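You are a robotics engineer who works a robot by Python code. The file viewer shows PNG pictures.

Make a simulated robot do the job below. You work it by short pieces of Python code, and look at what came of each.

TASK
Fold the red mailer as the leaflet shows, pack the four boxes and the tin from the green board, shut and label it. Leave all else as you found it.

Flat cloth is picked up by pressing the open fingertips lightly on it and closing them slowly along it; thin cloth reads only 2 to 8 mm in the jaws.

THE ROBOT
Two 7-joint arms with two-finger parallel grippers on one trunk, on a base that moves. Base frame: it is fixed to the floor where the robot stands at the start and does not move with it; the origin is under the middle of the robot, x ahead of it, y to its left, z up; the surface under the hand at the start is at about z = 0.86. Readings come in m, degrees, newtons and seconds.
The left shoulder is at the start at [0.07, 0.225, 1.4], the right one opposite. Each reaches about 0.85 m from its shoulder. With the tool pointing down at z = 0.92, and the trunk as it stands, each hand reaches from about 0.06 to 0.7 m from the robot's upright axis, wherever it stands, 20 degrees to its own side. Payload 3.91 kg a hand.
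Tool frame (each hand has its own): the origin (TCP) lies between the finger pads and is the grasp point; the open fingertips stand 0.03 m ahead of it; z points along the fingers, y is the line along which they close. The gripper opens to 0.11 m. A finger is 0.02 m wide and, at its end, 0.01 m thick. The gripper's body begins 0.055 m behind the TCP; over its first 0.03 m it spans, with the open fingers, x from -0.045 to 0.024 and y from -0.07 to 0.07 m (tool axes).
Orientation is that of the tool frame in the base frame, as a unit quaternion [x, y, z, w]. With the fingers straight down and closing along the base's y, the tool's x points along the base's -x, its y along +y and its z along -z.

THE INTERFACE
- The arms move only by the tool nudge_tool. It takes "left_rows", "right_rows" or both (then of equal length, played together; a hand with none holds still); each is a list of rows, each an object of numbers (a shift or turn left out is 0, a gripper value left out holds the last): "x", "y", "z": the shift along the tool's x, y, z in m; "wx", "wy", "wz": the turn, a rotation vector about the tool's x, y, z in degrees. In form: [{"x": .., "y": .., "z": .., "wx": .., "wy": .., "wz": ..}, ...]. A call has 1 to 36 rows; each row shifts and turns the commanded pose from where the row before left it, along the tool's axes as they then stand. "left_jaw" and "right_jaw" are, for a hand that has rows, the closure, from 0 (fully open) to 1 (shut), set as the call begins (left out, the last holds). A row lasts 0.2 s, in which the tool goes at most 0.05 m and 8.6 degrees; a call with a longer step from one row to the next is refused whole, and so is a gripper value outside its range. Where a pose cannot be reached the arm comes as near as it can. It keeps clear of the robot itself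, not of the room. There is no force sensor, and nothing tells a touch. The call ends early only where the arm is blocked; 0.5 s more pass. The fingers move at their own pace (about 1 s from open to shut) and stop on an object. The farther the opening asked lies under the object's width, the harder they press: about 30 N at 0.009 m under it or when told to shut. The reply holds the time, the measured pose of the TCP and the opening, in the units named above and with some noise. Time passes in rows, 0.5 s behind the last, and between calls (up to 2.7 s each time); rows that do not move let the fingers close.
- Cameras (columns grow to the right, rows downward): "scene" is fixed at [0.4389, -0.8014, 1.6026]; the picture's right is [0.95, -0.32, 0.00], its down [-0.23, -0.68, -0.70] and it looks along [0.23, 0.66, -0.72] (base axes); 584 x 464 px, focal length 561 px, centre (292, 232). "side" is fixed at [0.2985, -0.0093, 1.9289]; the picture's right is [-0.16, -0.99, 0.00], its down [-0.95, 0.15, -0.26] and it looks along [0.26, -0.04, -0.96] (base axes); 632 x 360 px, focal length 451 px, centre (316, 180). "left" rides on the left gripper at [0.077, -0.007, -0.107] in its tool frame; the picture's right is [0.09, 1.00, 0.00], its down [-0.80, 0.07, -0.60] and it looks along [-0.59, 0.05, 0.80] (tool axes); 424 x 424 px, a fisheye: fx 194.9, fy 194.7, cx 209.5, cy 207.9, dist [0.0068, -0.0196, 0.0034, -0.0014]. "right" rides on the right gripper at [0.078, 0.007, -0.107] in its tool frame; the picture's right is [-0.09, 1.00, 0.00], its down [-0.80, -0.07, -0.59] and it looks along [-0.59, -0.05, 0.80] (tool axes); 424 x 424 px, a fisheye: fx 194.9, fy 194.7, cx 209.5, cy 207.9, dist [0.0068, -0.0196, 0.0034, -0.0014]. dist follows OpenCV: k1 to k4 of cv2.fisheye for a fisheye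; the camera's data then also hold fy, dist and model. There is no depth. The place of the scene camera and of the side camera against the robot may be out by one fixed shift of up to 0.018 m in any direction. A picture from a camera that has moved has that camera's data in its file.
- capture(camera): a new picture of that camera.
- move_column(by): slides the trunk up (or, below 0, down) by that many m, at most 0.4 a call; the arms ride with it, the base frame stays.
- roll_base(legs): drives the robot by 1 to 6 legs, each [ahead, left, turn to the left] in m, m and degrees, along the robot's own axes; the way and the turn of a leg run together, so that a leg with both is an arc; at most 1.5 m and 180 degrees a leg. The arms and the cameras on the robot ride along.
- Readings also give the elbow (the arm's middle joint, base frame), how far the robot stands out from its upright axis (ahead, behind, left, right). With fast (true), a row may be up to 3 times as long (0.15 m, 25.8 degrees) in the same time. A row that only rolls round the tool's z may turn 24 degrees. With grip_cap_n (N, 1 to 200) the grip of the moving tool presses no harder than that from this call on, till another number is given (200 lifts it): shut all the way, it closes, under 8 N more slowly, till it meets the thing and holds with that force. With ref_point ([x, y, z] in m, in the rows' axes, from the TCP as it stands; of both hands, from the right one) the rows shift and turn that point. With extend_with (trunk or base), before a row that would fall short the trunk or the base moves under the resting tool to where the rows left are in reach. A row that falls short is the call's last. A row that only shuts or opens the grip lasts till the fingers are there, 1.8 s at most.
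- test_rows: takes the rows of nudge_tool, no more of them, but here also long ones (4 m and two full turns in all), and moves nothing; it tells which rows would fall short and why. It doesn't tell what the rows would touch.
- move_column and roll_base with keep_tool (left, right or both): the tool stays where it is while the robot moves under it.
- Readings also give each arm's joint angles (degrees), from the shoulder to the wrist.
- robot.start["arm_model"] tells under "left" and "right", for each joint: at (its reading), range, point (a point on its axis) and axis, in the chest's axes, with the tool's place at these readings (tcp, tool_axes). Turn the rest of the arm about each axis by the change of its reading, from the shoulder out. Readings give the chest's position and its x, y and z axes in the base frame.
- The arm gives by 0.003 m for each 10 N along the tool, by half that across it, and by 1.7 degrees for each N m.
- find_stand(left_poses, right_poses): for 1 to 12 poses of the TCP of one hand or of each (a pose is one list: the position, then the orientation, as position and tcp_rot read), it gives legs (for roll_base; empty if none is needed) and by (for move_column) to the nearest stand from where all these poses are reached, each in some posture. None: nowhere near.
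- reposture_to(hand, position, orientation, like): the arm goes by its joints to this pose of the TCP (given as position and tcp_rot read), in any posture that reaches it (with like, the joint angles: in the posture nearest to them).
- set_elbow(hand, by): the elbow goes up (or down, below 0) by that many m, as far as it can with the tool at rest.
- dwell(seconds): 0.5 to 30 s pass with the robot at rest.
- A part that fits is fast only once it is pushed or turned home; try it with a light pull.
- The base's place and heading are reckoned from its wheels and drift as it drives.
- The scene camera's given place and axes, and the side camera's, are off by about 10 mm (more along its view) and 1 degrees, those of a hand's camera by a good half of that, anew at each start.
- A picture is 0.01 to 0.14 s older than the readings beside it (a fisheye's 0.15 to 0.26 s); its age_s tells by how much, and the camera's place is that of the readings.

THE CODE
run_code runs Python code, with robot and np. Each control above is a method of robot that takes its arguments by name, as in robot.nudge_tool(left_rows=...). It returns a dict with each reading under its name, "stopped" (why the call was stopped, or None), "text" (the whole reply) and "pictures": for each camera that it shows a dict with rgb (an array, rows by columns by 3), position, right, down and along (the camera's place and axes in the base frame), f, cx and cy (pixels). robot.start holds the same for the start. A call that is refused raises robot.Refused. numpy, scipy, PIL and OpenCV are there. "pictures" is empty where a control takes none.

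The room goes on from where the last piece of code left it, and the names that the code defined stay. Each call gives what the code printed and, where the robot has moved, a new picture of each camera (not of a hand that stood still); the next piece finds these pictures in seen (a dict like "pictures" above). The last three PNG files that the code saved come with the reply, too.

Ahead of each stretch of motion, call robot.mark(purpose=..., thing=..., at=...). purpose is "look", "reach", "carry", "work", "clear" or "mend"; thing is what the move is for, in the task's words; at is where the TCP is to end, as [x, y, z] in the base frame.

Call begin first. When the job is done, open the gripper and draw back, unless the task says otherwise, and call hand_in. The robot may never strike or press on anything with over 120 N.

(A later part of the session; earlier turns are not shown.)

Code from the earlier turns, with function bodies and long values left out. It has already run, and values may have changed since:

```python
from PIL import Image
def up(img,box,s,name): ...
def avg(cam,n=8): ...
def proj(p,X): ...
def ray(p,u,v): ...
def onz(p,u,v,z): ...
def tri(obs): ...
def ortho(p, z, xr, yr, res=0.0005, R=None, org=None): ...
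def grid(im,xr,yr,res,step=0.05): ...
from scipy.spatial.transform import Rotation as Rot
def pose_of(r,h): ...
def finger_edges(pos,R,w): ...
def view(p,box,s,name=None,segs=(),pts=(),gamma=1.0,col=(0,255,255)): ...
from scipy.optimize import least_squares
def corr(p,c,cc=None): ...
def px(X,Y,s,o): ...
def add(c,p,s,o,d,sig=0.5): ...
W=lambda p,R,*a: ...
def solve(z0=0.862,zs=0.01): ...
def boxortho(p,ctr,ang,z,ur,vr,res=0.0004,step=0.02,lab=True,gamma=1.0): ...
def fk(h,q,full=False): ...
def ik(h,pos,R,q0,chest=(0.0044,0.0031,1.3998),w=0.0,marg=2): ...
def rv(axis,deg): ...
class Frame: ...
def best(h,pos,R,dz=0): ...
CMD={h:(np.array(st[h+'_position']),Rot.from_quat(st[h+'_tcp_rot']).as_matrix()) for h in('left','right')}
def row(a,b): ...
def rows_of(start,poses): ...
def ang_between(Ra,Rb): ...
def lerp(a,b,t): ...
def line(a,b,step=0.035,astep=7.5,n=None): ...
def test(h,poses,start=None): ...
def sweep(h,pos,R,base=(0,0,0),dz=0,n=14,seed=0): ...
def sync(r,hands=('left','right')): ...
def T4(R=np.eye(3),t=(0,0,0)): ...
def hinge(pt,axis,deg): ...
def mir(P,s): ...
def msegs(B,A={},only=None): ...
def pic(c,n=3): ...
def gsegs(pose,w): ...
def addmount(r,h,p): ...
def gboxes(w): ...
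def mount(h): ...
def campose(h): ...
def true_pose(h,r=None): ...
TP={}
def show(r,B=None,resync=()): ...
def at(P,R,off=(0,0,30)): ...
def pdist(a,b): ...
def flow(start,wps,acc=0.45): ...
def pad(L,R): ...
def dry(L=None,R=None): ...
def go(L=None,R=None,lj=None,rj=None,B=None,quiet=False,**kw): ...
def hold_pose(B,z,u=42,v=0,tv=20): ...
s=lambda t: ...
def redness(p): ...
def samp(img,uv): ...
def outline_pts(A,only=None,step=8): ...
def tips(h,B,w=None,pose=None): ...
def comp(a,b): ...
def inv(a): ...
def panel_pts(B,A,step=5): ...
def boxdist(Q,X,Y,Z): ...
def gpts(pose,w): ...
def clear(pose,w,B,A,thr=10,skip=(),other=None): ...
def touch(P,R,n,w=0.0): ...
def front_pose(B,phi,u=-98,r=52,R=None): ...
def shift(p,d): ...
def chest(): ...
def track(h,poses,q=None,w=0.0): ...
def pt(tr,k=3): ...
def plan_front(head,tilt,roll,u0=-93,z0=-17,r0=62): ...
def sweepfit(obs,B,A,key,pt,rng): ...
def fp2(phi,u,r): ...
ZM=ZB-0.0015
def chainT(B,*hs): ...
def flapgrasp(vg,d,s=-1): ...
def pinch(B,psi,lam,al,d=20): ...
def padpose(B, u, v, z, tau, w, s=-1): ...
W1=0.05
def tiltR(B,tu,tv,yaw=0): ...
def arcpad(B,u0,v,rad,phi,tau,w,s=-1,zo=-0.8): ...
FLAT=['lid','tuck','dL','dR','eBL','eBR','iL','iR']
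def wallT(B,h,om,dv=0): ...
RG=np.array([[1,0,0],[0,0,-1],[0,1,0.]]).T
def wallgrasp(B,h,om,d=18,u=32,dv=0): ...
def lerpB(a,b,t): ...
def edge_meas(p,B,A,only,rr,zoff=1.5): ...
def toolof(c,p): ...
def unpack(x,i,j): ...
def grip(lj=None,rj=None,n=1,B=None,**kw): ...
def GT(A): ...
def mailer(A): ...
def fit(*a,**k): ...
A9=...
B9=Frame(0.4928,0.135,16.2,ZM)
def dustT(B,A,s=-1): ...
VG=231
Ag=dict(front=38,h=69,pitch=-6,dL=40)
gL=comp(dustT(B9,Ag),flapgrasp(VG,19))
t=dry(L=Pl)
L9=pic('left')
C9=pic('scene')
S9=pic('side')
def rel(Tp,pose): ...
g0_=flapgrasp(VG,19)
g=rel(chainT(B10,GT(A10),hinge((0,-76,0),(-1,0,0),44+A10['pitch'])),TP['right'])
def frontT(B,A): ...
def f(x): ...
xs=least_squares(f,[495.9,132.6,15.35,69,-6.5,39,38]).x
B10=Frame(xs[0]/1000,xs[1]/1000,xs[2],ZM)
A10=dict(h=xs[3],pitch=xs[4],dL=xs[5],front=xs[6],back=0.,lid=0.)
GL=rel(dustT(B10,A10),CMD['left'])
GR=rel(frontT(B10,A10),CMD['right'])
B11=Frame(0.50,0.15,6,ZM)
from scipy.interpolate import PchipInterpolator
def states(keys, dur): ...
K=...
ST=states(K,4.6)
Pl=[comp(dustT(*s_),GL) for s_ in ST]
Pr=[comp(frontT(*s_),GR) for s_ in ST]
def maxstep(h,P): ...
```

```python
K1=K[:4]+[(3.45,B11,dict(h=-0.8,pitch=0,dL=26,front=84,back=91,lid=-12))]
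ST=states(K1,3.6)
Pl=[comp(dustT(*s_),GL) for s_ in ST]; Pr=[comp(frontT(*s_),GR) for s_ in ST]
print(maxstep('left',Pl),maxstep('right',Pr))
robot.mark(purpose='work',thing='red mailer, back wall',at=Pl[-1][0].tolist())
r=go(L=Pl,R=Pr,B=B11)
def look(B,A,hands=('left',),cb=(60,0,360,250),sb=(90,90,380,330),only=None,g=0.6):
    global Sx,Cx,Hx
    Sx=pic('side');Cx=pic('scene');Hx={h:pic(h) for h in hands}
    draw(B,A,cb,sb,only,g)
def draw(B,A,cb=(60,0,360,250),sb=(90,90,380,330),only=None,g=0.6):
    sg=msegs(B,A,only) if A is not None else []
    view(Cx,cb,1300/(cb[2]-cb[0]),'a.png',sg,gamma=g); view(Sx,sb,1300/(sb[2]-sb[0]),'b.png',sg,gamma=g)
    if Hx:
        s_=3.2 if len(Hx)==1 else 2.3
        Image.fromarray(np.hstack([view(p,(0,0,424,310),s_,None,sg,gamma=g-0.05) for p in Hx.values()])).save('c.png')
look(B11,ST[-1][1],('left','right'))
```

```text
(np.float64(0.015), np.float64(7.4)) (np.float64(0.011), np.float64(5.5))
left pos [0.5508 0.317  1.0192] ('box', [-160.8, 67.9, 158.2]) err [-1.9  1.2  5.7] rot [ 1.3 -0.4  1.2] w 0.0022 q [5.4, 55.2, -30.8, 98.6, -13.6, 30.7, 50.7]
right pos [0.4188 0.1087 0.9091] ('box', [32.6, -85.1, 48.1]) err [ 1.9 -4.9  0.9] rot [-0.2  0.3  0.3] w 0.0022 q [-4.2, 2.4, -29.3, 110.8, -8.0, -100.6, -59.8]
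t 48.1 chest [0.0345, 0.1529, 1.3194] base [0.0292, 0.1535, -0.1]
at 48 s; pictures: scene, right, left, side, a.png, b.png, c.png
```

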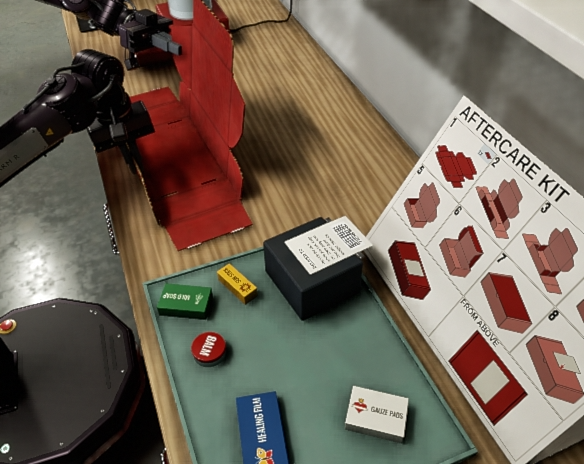

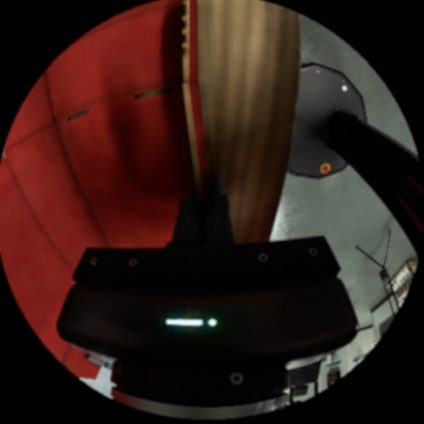

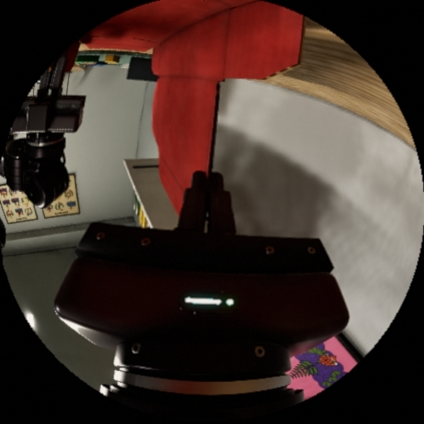

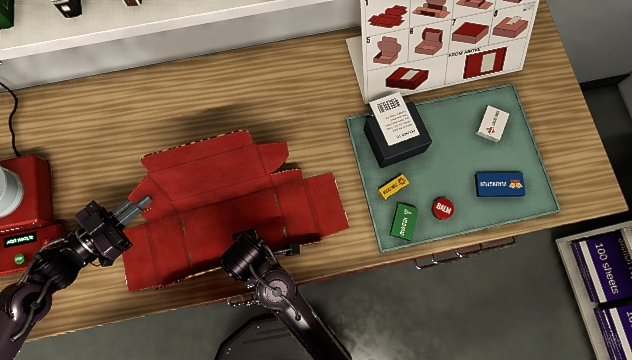

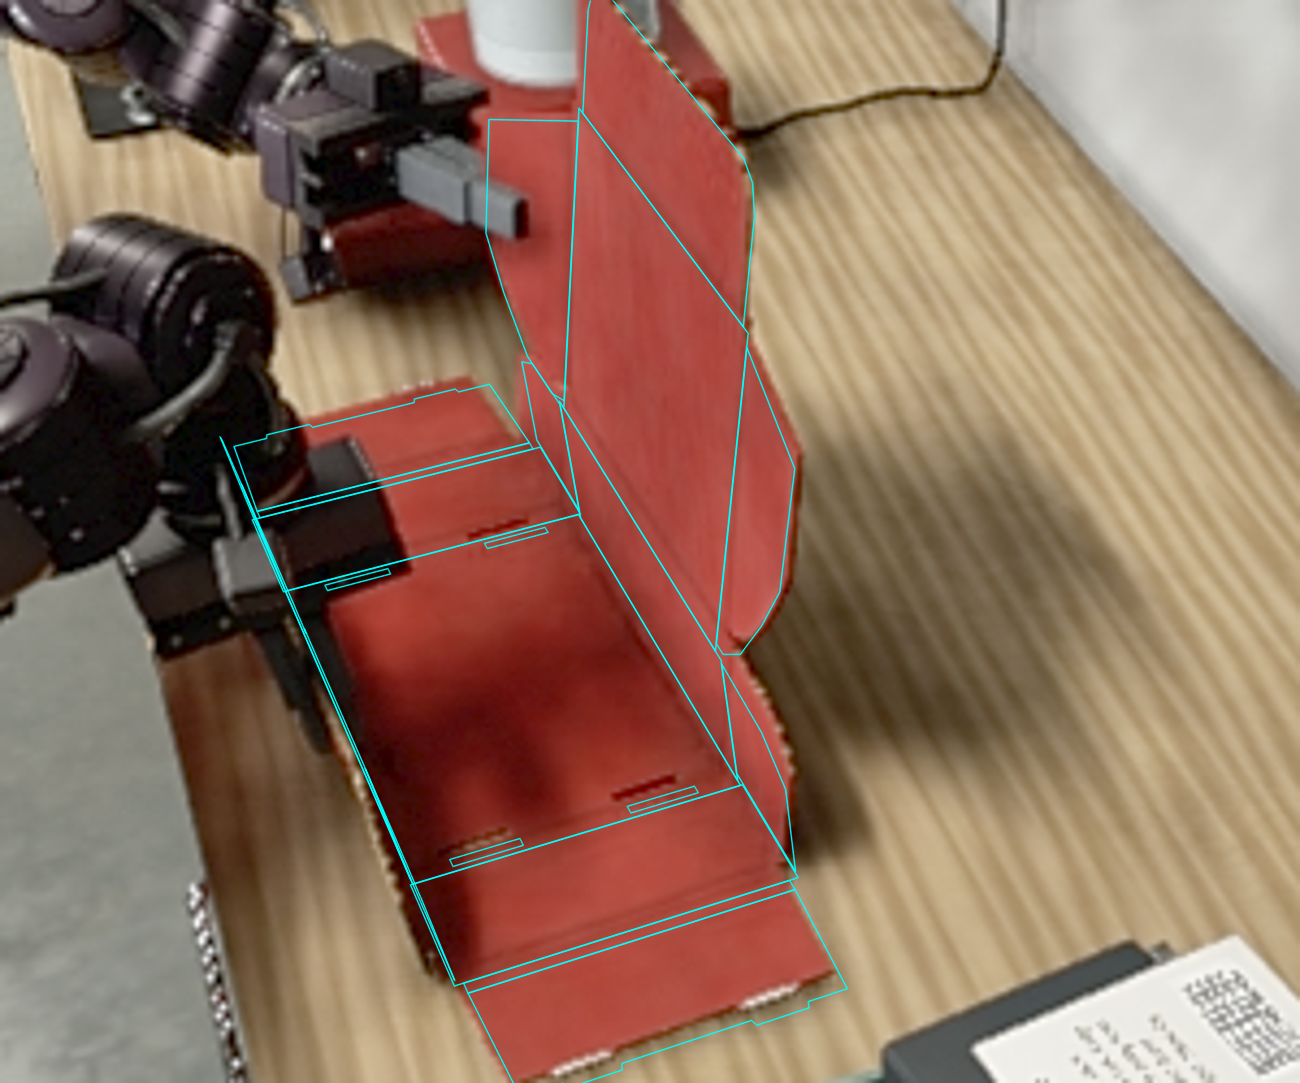

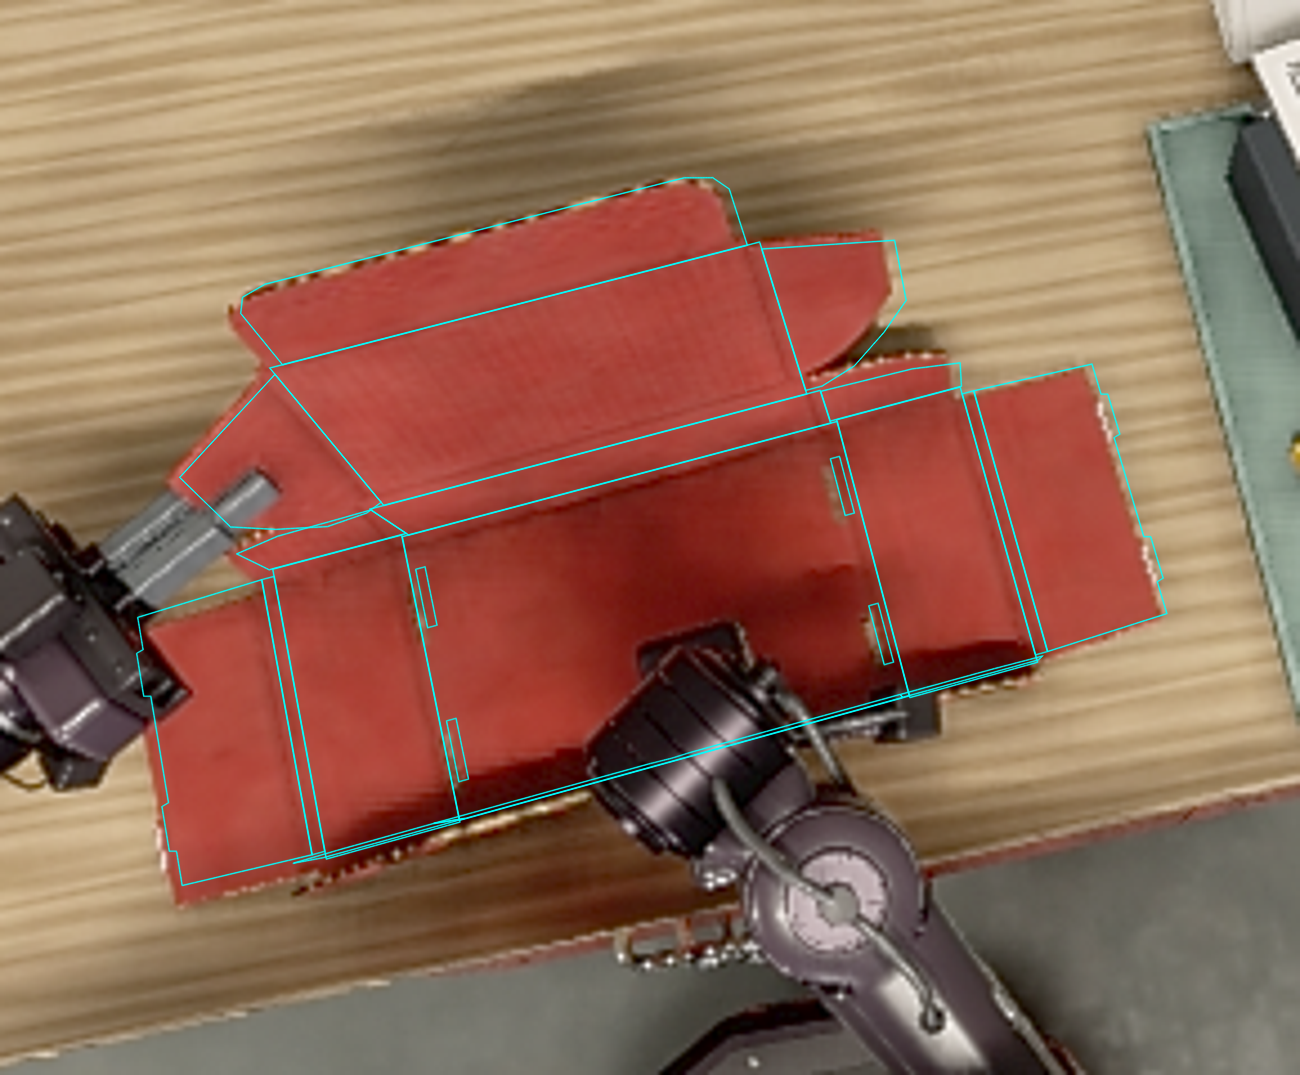

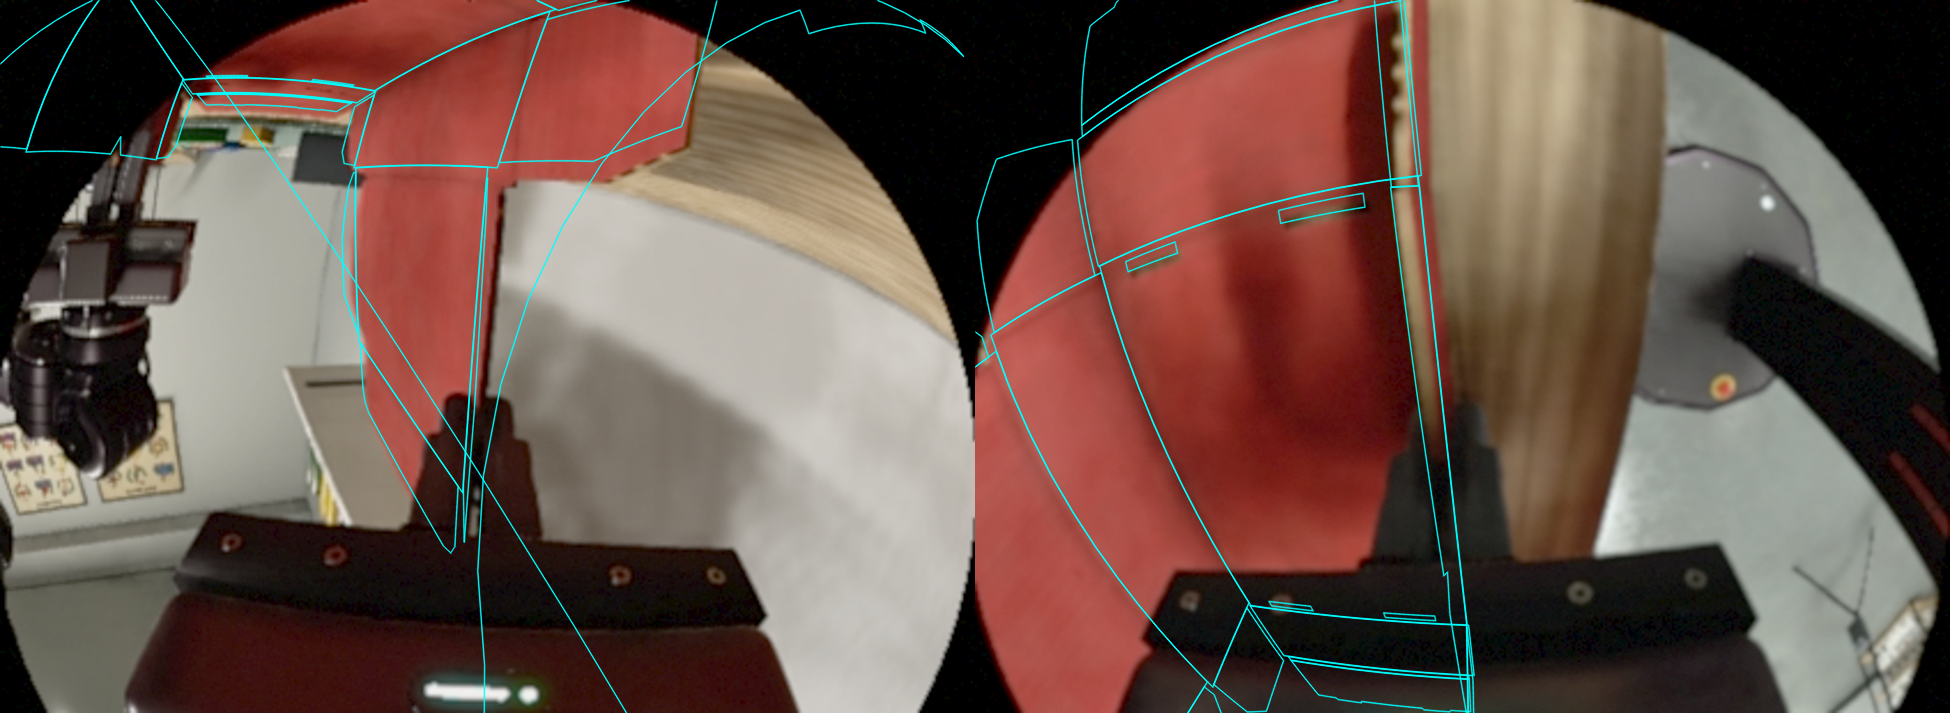

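```python
Ax=dict(front=84,back=84,lid=-4,dL=26)
Bx=Frame(0.495,0.155,6.5,ZM)
Bx,Ax=fit([Sx,Cx],Bx,Ax,free=('back','lid','tuck','dL','dR','eBR','eBL'),only=['lid','tuck','dL','dR','eBL','eBR','iL','iR'],rng=(5,3,2))
g=rel(dustT(Bx,Ax),TP['left']); print('grasp L',np.round(g[0]*1000,1),np.round(np.degrees(Rot.from_matrix(g[1]@g0_[1].T).as_rotvec()),1))
g=rel(frontT(Bx,Ax),TP['right']); print('grasp R',np.round(g[0]*1000,1),np.round(np.degrees(Rot.from_matrix(g[1]@RG.T).as_rotvec()),1))
draw(Bx,Ax,cb=(120,20,300,255),sb=(110,120,360,300))
```

```text
fit [494.34 153.79   6.68] {'back': np.float64(82.2), 'lid': np.float64(-2.3), 'tuck': np.float64(4.8), 'dL': np.float64(30.7), 'dR': np.float64(-1.4), 'eBR': np.float64(1.9), 'eBL': np.float64(0.8)} n [127, 100] med 0.36
grasp L [-162.   231.7   -2.3] [ 0.2 -4.1  1.8]
grasp R [  36.  -124.2    0.8] [-0.5 -0.   0.7]
at 48 s; pictures: a.png, b.png, c.png
```

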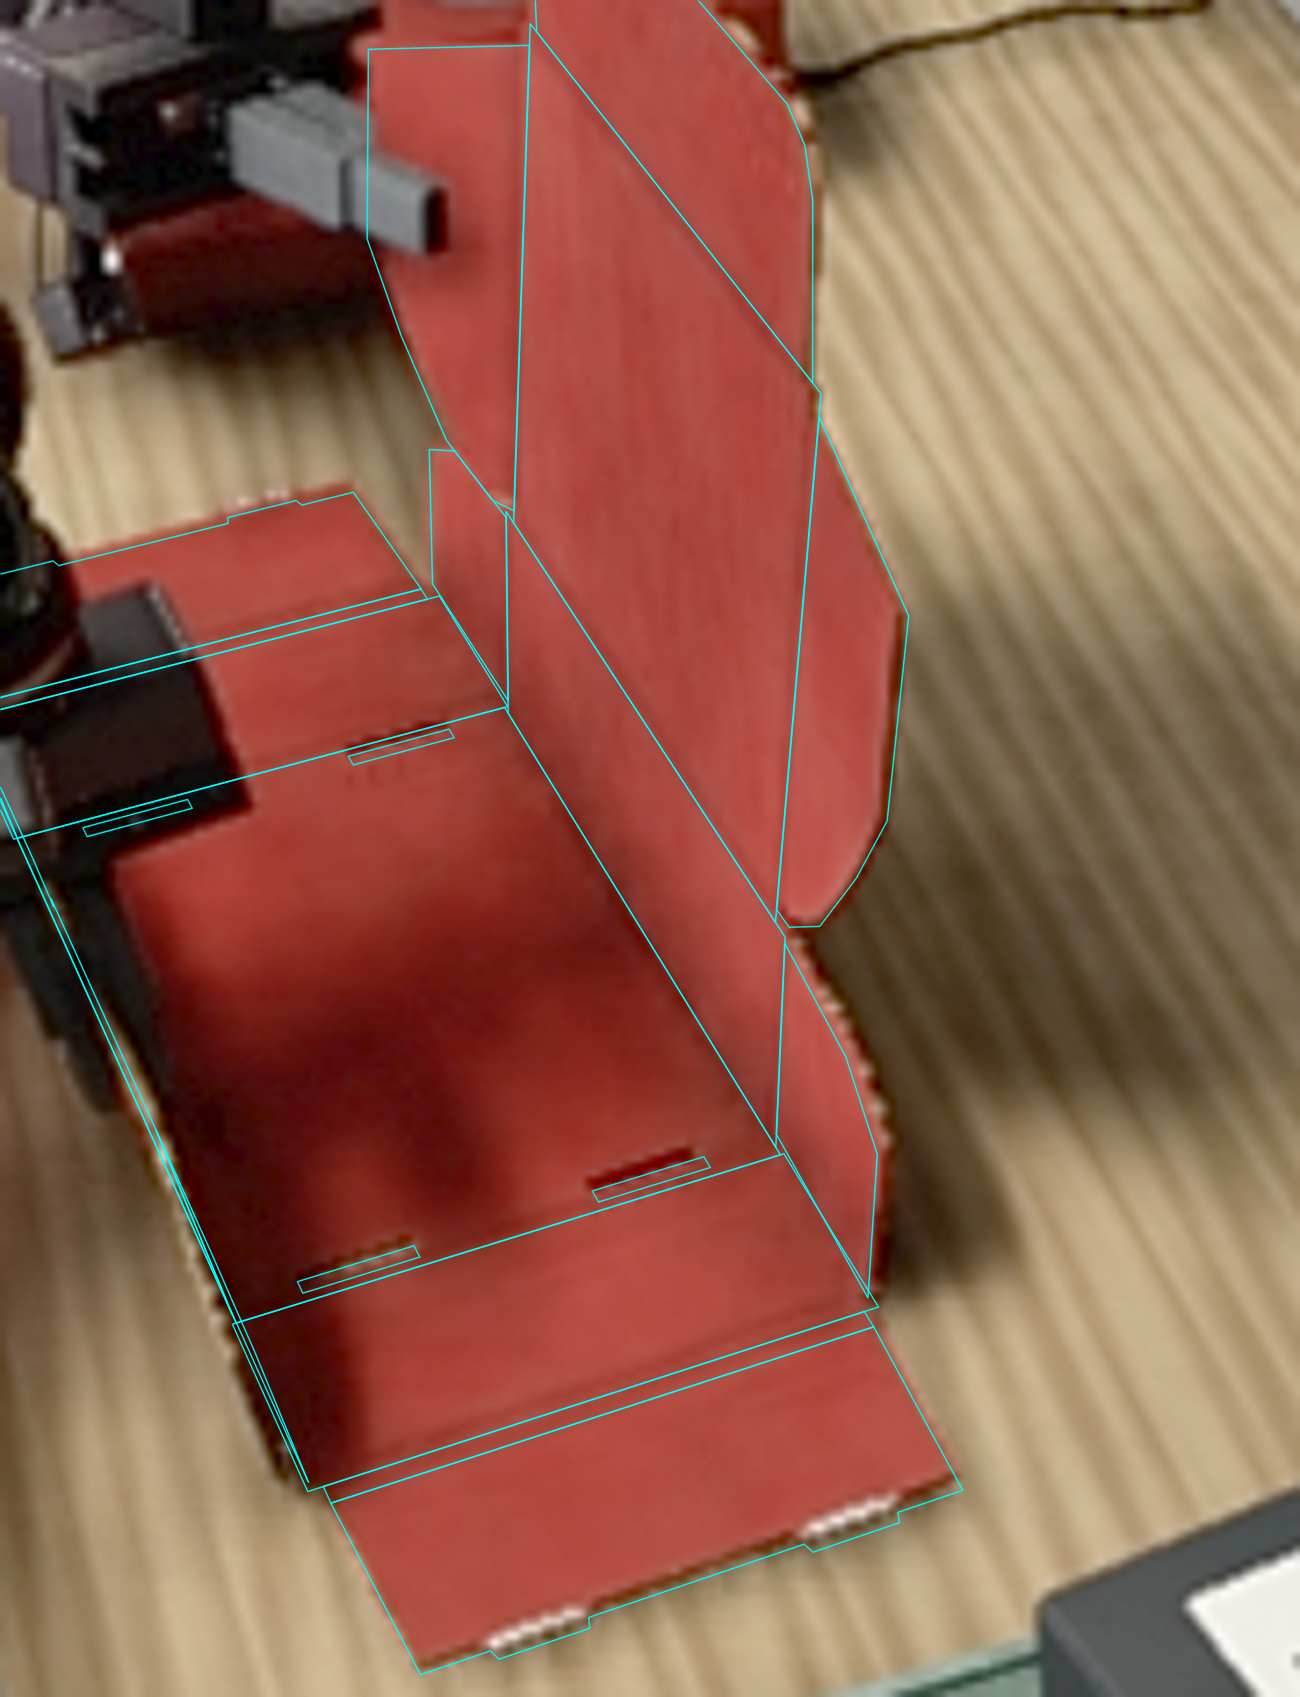

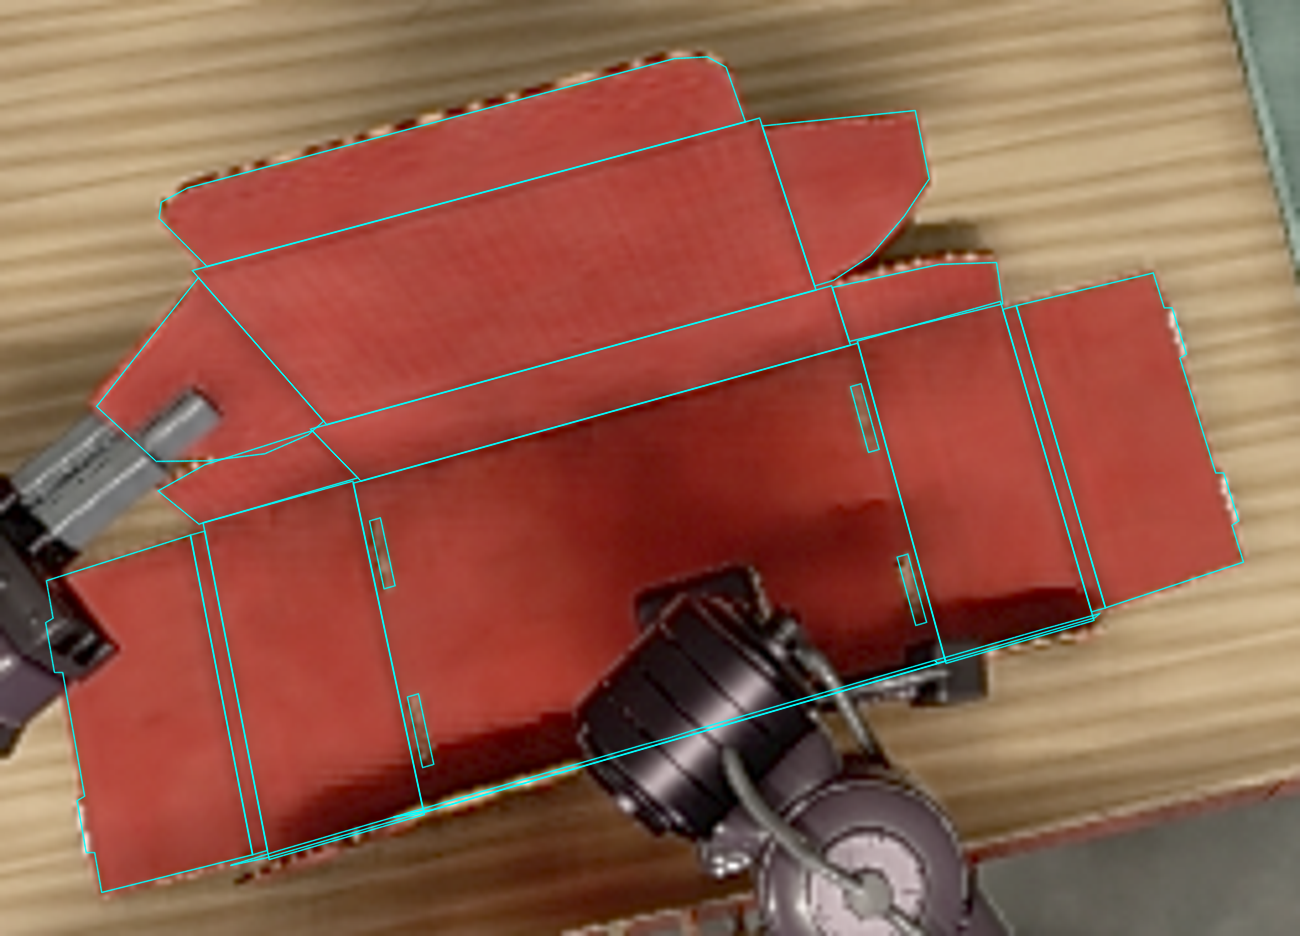

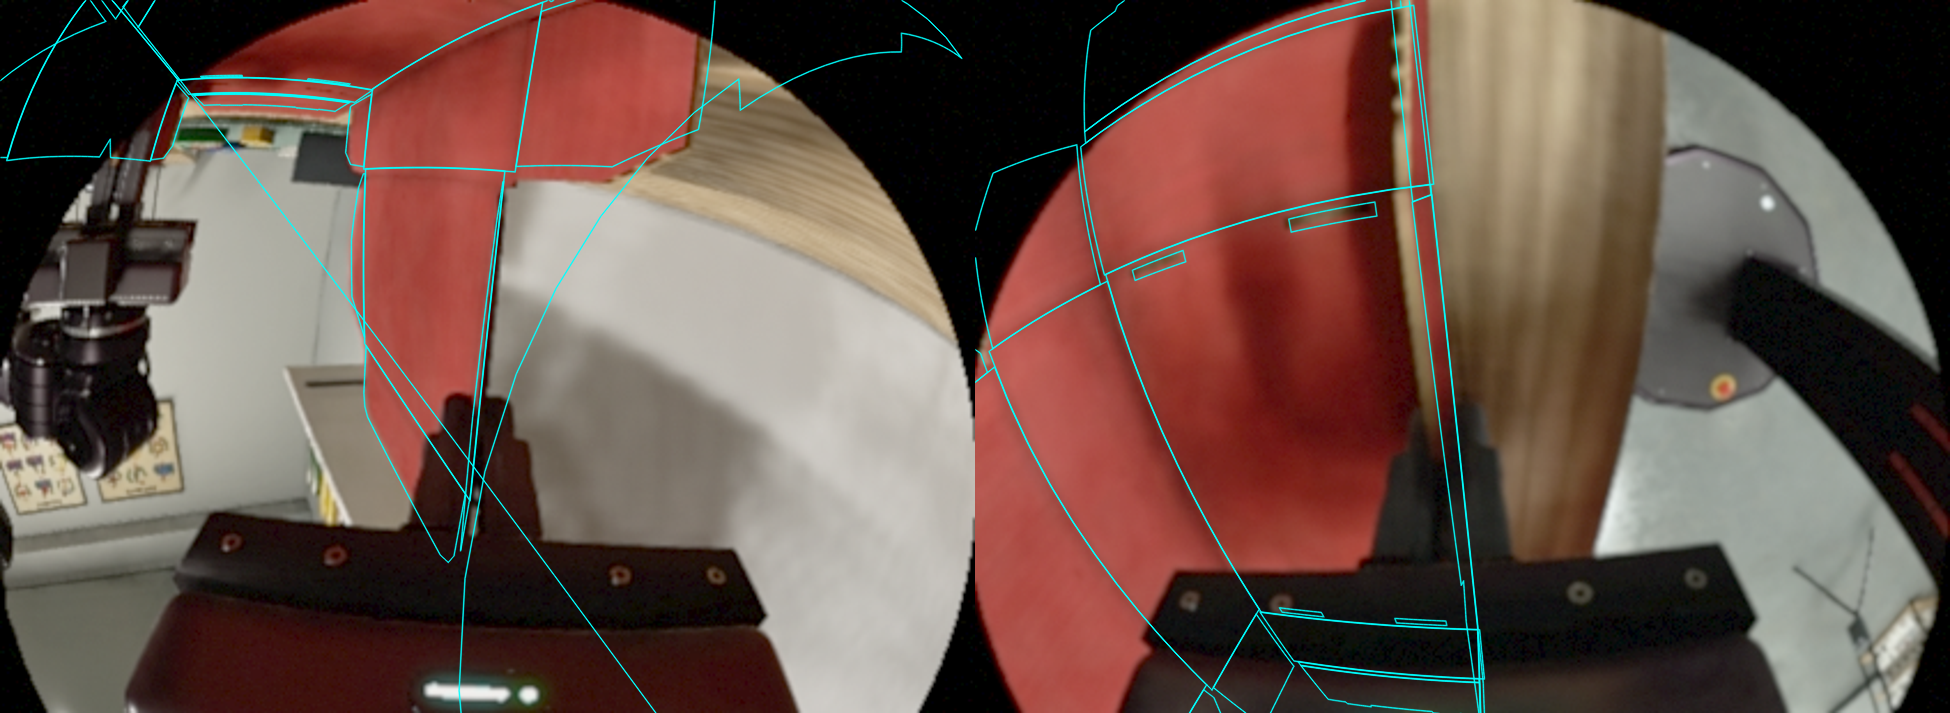

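```python
B12=Bx
def f(x):
    gl=rel(dustT(B12,dict(back=x[0],lid=x[1],dL=x[2])),TP['left']); wl=np.degrees(Rot.from_matrix(gl[1]@g0_[1].T).as_rotvec())
    return np.r_[gl[0][2]*1000,wl[:2],(x[0]-82.2)/2,(x[0]+x[1]-80)/1.5]
xs=least_squares(f,[83,-3,27]).x; A12=dict(front=84,back=xs[0],lid=xs[1],dL=xs[2]); print(xs,np.round(f(xs),1))
GLt=rel(dustT(B12,A12),TP['left']); print(np.round(GLt[0]*1000,1))
GL=(np.array([GLt[0][0],GLt[0][1]-0.0015,0]),g0_[1])
GL0=rel(dustT(B12,A12),CMD['left'])
K=[(0,B12,A12),(1,B12,dict(front=84,back=100,lid=-9,dL=20)),(2,B12,dict(front=84,back=118,lid=-20,dL=12))]
ST=states(K,1.4)
Pl=[comp(dustT(*s_),lerp(GL0,GL,min(1,(i+1)/3))) for i,s_ in enumerate(ST)]
print(maxstep('left',Pl),dry(L=Pl),clear(Pl[-1],0.003,*ST[-1],thr=25,skip=[('tip','dL'),('fing','dL')],other=(TP['right'],0.003)))
robot.mark(purpose='work',thing='red mailer, back wall',at=Pl[-1][0].tolist())
r=go(L=Pl,B=B12)
look(B12,ST[-1][1],('left',),cb=(100,20,300,255),sb=(110,120,360,300))
```

```text
[82.95952904 -2.62022832 26.69410237] [ 0.2 -0.1 -0.2  0.4  0.2]
[-1.613e+02  2.319e+02  2.000e-01]
(np.float64(0.01), np.float64(4.3)) every row is in reach {'tip/lid': 23.9}
left pos [0.4984 0.318  1.0073] ('box', [-162.7, 23.1, 146.3]) err [-2.5  2.5  2.4] rot [ 1.4 -0.8  1.1] w 0.0023 q [7.8, 59.1, -38.3, 95.2, -14.7, 48.9, 30.0]
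right pos [0.4171 0.1093 0.9088] ('box', [35.2, -81.9, 47.8]) err [ 1.  -6.6  0.6] rot [-0.6  0.1  0.7] w 0.0022 q [-4.1, 2.1, -29.0, 110.6, -8.1, -101.0, -60.2]
t 49.7 chest [0.0346, 0.1531, 1.3194] base [0.0292, 0.1535, -0.1]
at 50 s; pictures: scene, left, side, a.png, b.png, c.png
```

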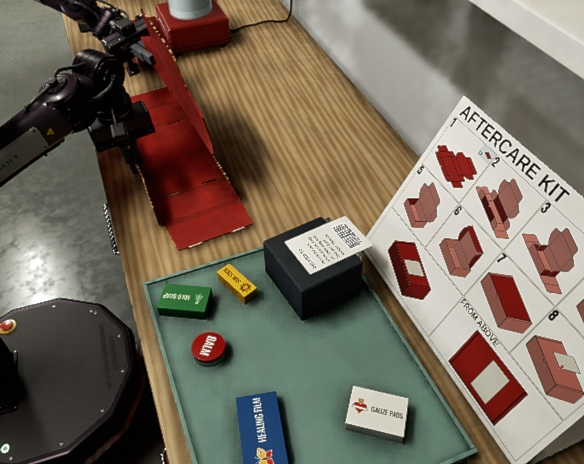

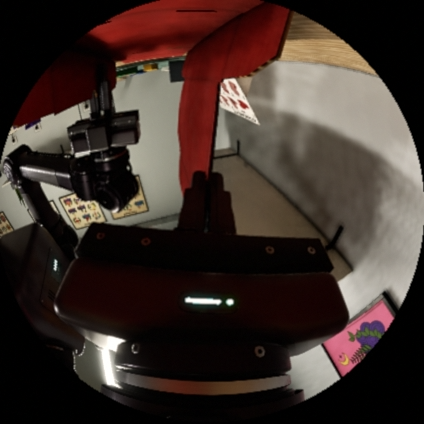

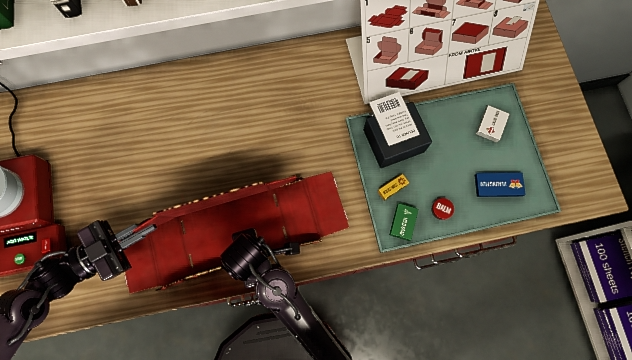

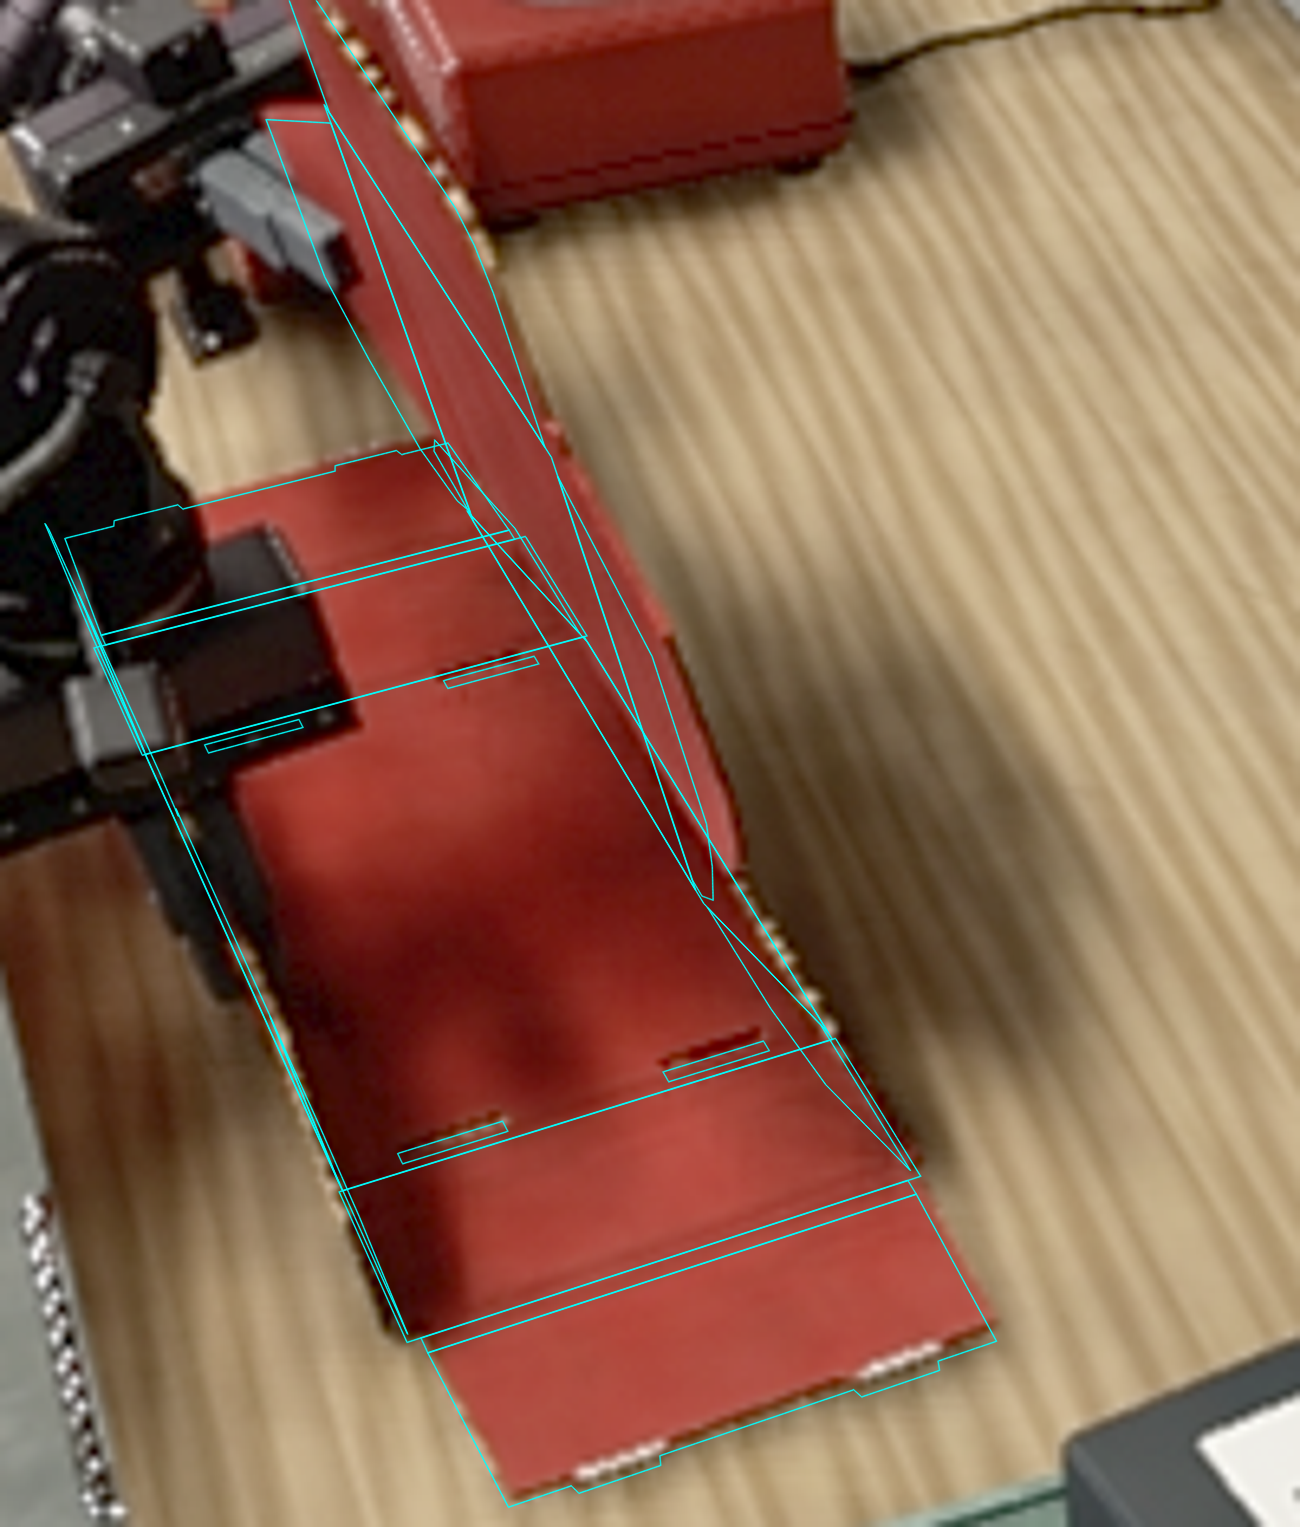

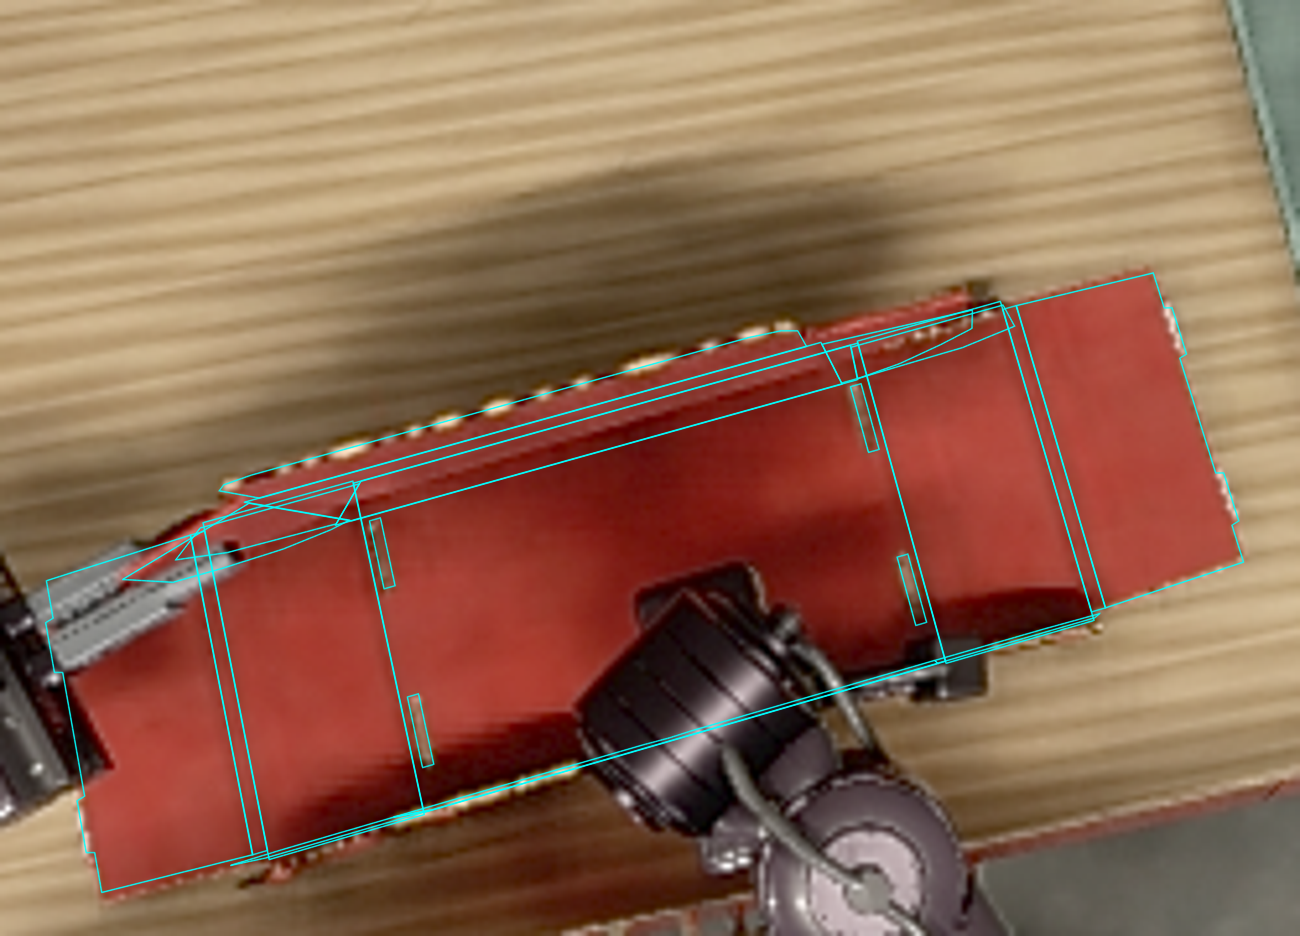

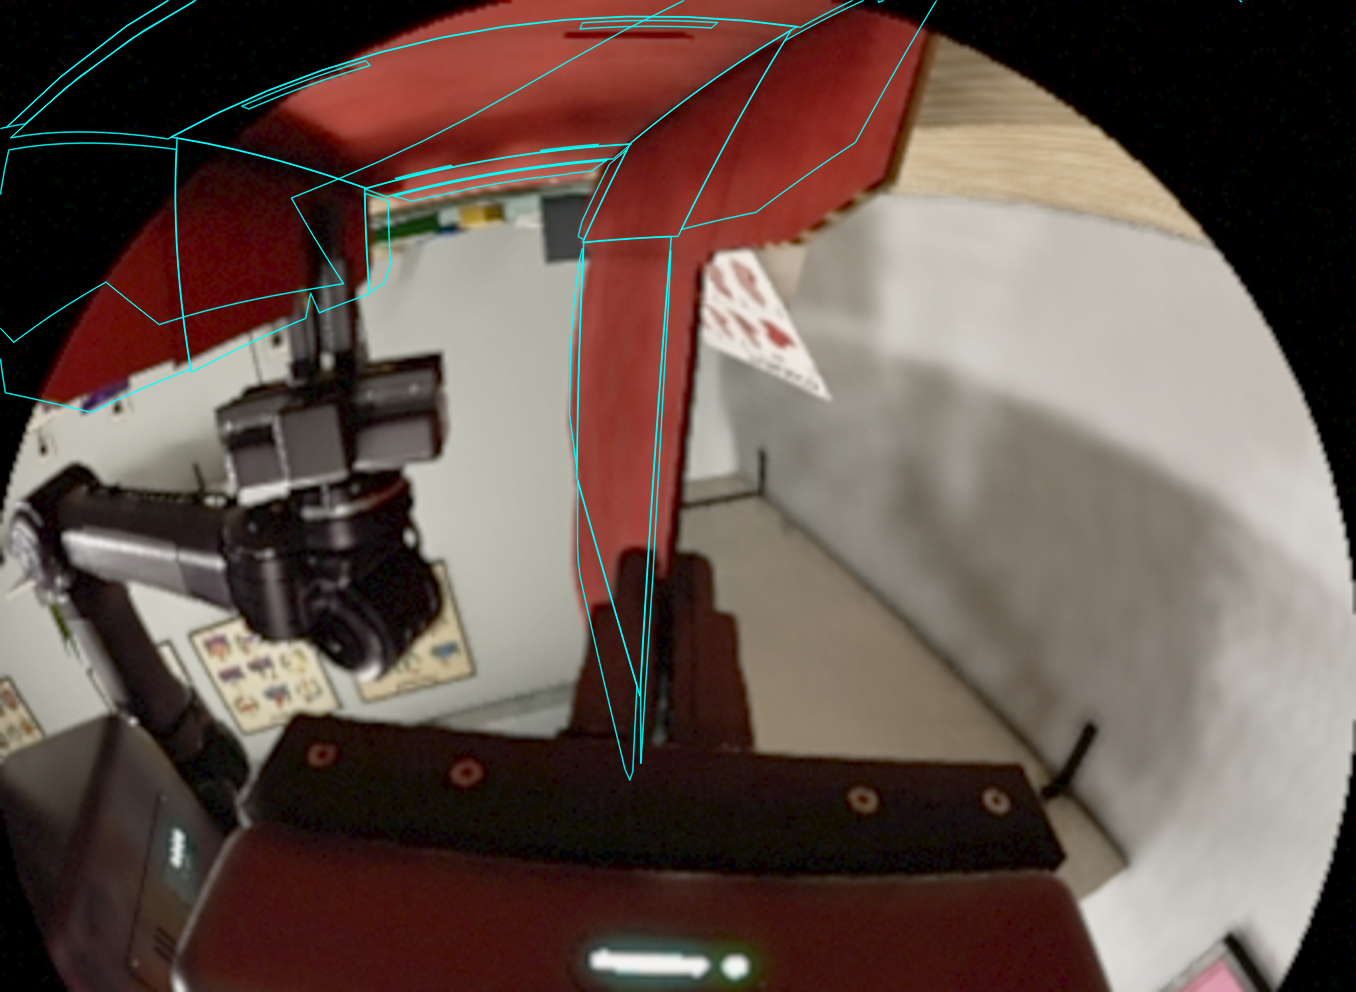

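```python
Bx,Ax=fit([Sx,Cx],B12,dict(front=84,back=106,lid=-5,dL=12),free=('back','lid'),only=['lid','tuck','dR','eBR','iL','iR'],rng=(4,3,2))
A13=ST[-1][1]
K=[(0,B12,A13),(1,B12,dict(front=68,back=118,lid=-4,dL=7)),(2,B12,dict(front=54,back=130,lid=0,dL=2)),(3,B12,dict(front=49,back=143,lid=1,dL=0))]
ST=states(K,2.0)
GR=rel(frontT(B12,A13),CMD['right']); GRt=rel(frontT(B12,A13),TP['right']); print(np.round(GR[0]*1000,1),np.round(GRt[0]*1000,1))
# the right hand turns about the crease as it sits in its fingers; keep its offset to the command fixed in the room
off=CMD['right'][0]-TP['right'][0]; GRt=(GRt[0],GR[1])
Pl=[comp(dustT(*s_),GL) for s_ in ST]; Pr=[shift(comp(frontT(*s_),GRt),off*1000*(1-0.4*(i+1)/len(ST))) for i,s_ in enumerate(ST)]
print(maxstep('left',Pl),maxstep('right',Pr),dry(L=Pl,R=Pr))
for i in (1,3,5,7,9):
    print(i,clear(Pl[i],0.003,*ST[i],thr=20,skip=[('tip','dL'),('fing','dL')],other=(Pr[i],0.003)),clear(Pr[i],0.003,*ST[i],thr=25,skip=[('tip','front'),('fing','front')]))
pt(track('left',Pl),4);pt(track('right',Pr),4)
```

```text
fit [493.4  153.94   7.25] {'back': np.float64(98.5), 'lid': np.float64(6.0)} n [105, 114] med 0.53
[  34.2 -122.8    5.6] [  35.2 -124.1   -0.9]
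(np.float64(0.015), np.float64(6.9)) (np.float64(0.005), np.float64(5.7)) every row is in reach
1 {} {'tip/base': 16.2, 'carr/front': 24.1, 'tip/table': 14.7}
3 {} {'tip/base': 15.4, 'carr/front': 23.3, 'tip/table': 11.5}
5 {'cam/table': 19.8} {'tip/base': 14.9, 'carr/front': 22.8, 'tip/table': 8.2, 'fing/table': 23.5}
7 {'cam/iL': 15.8, 'cam/table': 15.6} {'tip/base': 14.9, 'carr/front': 22.9, 'body/lid': 21.9, 'body/tuck': 16.6, 'tip/table': 6.4, 'fing/table': 20.3}
9 {'cam/iL': 11.8, 'cam/table': 11.9} {'tip/base': 15.2, 'carr/front': 23.2, 'body/lid': 2.4, 'body/tuck': -5.7, 'box/tuck': 24.8, 'wrist/tuck': 8.2, 'wrist2/tuck': 20.4, 'tip/table': 6.0, 'fing/table': 19.4}
   [10, 59, -41, 94, -16, 50, 28] 0.0 0.0
   [17, 61, -52, 91, -17, 57, 5] 0.0 0.0
   [20, 63, -62, 91, -15, 59, -20] 0.0 0.0
   [21, 62, -63, 91, -14, 59, -22] 0.0 0.0
   [-3, 4, -31, 110, -8, -98, -58] 0.0 0.0
   [11, 35, -64, 120, 7, -77, -34] 0.0 0.0
   [44, 38, -110, 119, 39, -74, -27] 0.0 0.0
   [44, 37, -111, 119, 39, -74, -27] 0.0 0.0
at 50 s; pictures: scene, side
```

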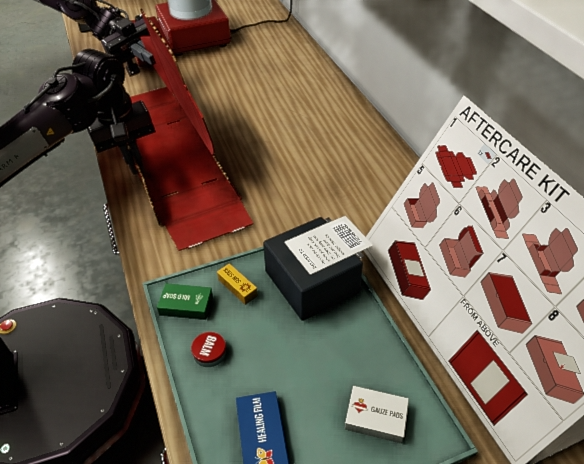

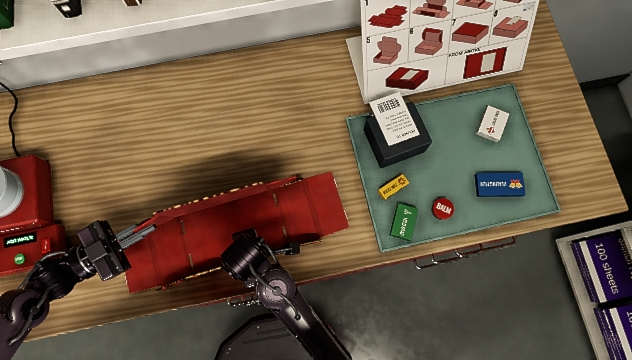

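```python
Sx=pic('side',6);Cx=pic('scene',6)
a=view(Cx,(160,70,260,210),8,None,[],gamma=0.6); b=view(Cx,(160,70,260,210),8,None,msegs(B12,dict(front=84,back=104,lid=-2,dL=12),['back','lid','dR','eBR','tuck']),gamma=0.6)
Image.fromarray(np.hstack([a,b])).save('a.png')
a=view(Sx,(240,160,340,210),14,None,[],gamma=0.6); b=view(Sx,(240,160,340,210),14,None,msegs(B12,dict(front=84,back=104,lid=-2,dL=12),['back','lid','dR','eBR','tuck']),gamma=0.6)
Image.fromarray(np.vstack([a,b])).save('b.png')
Lx=Hx['left']
for k,uv in((('eBL',2),(890,187)),(('eBL',3),(805,238)),(('back',3),(712,255))):
    print(k,sweepfit([(Lx,px(*uv,3.2,(0,0)))],B12,{},'back',k,np.arange(85,125,0.5)))
```

```text
('eBL', 2) (np.float64(43.69313924579747), np.float64(109.0))
('eBL', 3) (np.float64(1.6065949643864408), np.float64(108.5))
('back', 3) (np.float64(3.6017629822724087), np.float64(110.0))
at 50 s; pictures: a.png, b.png
```

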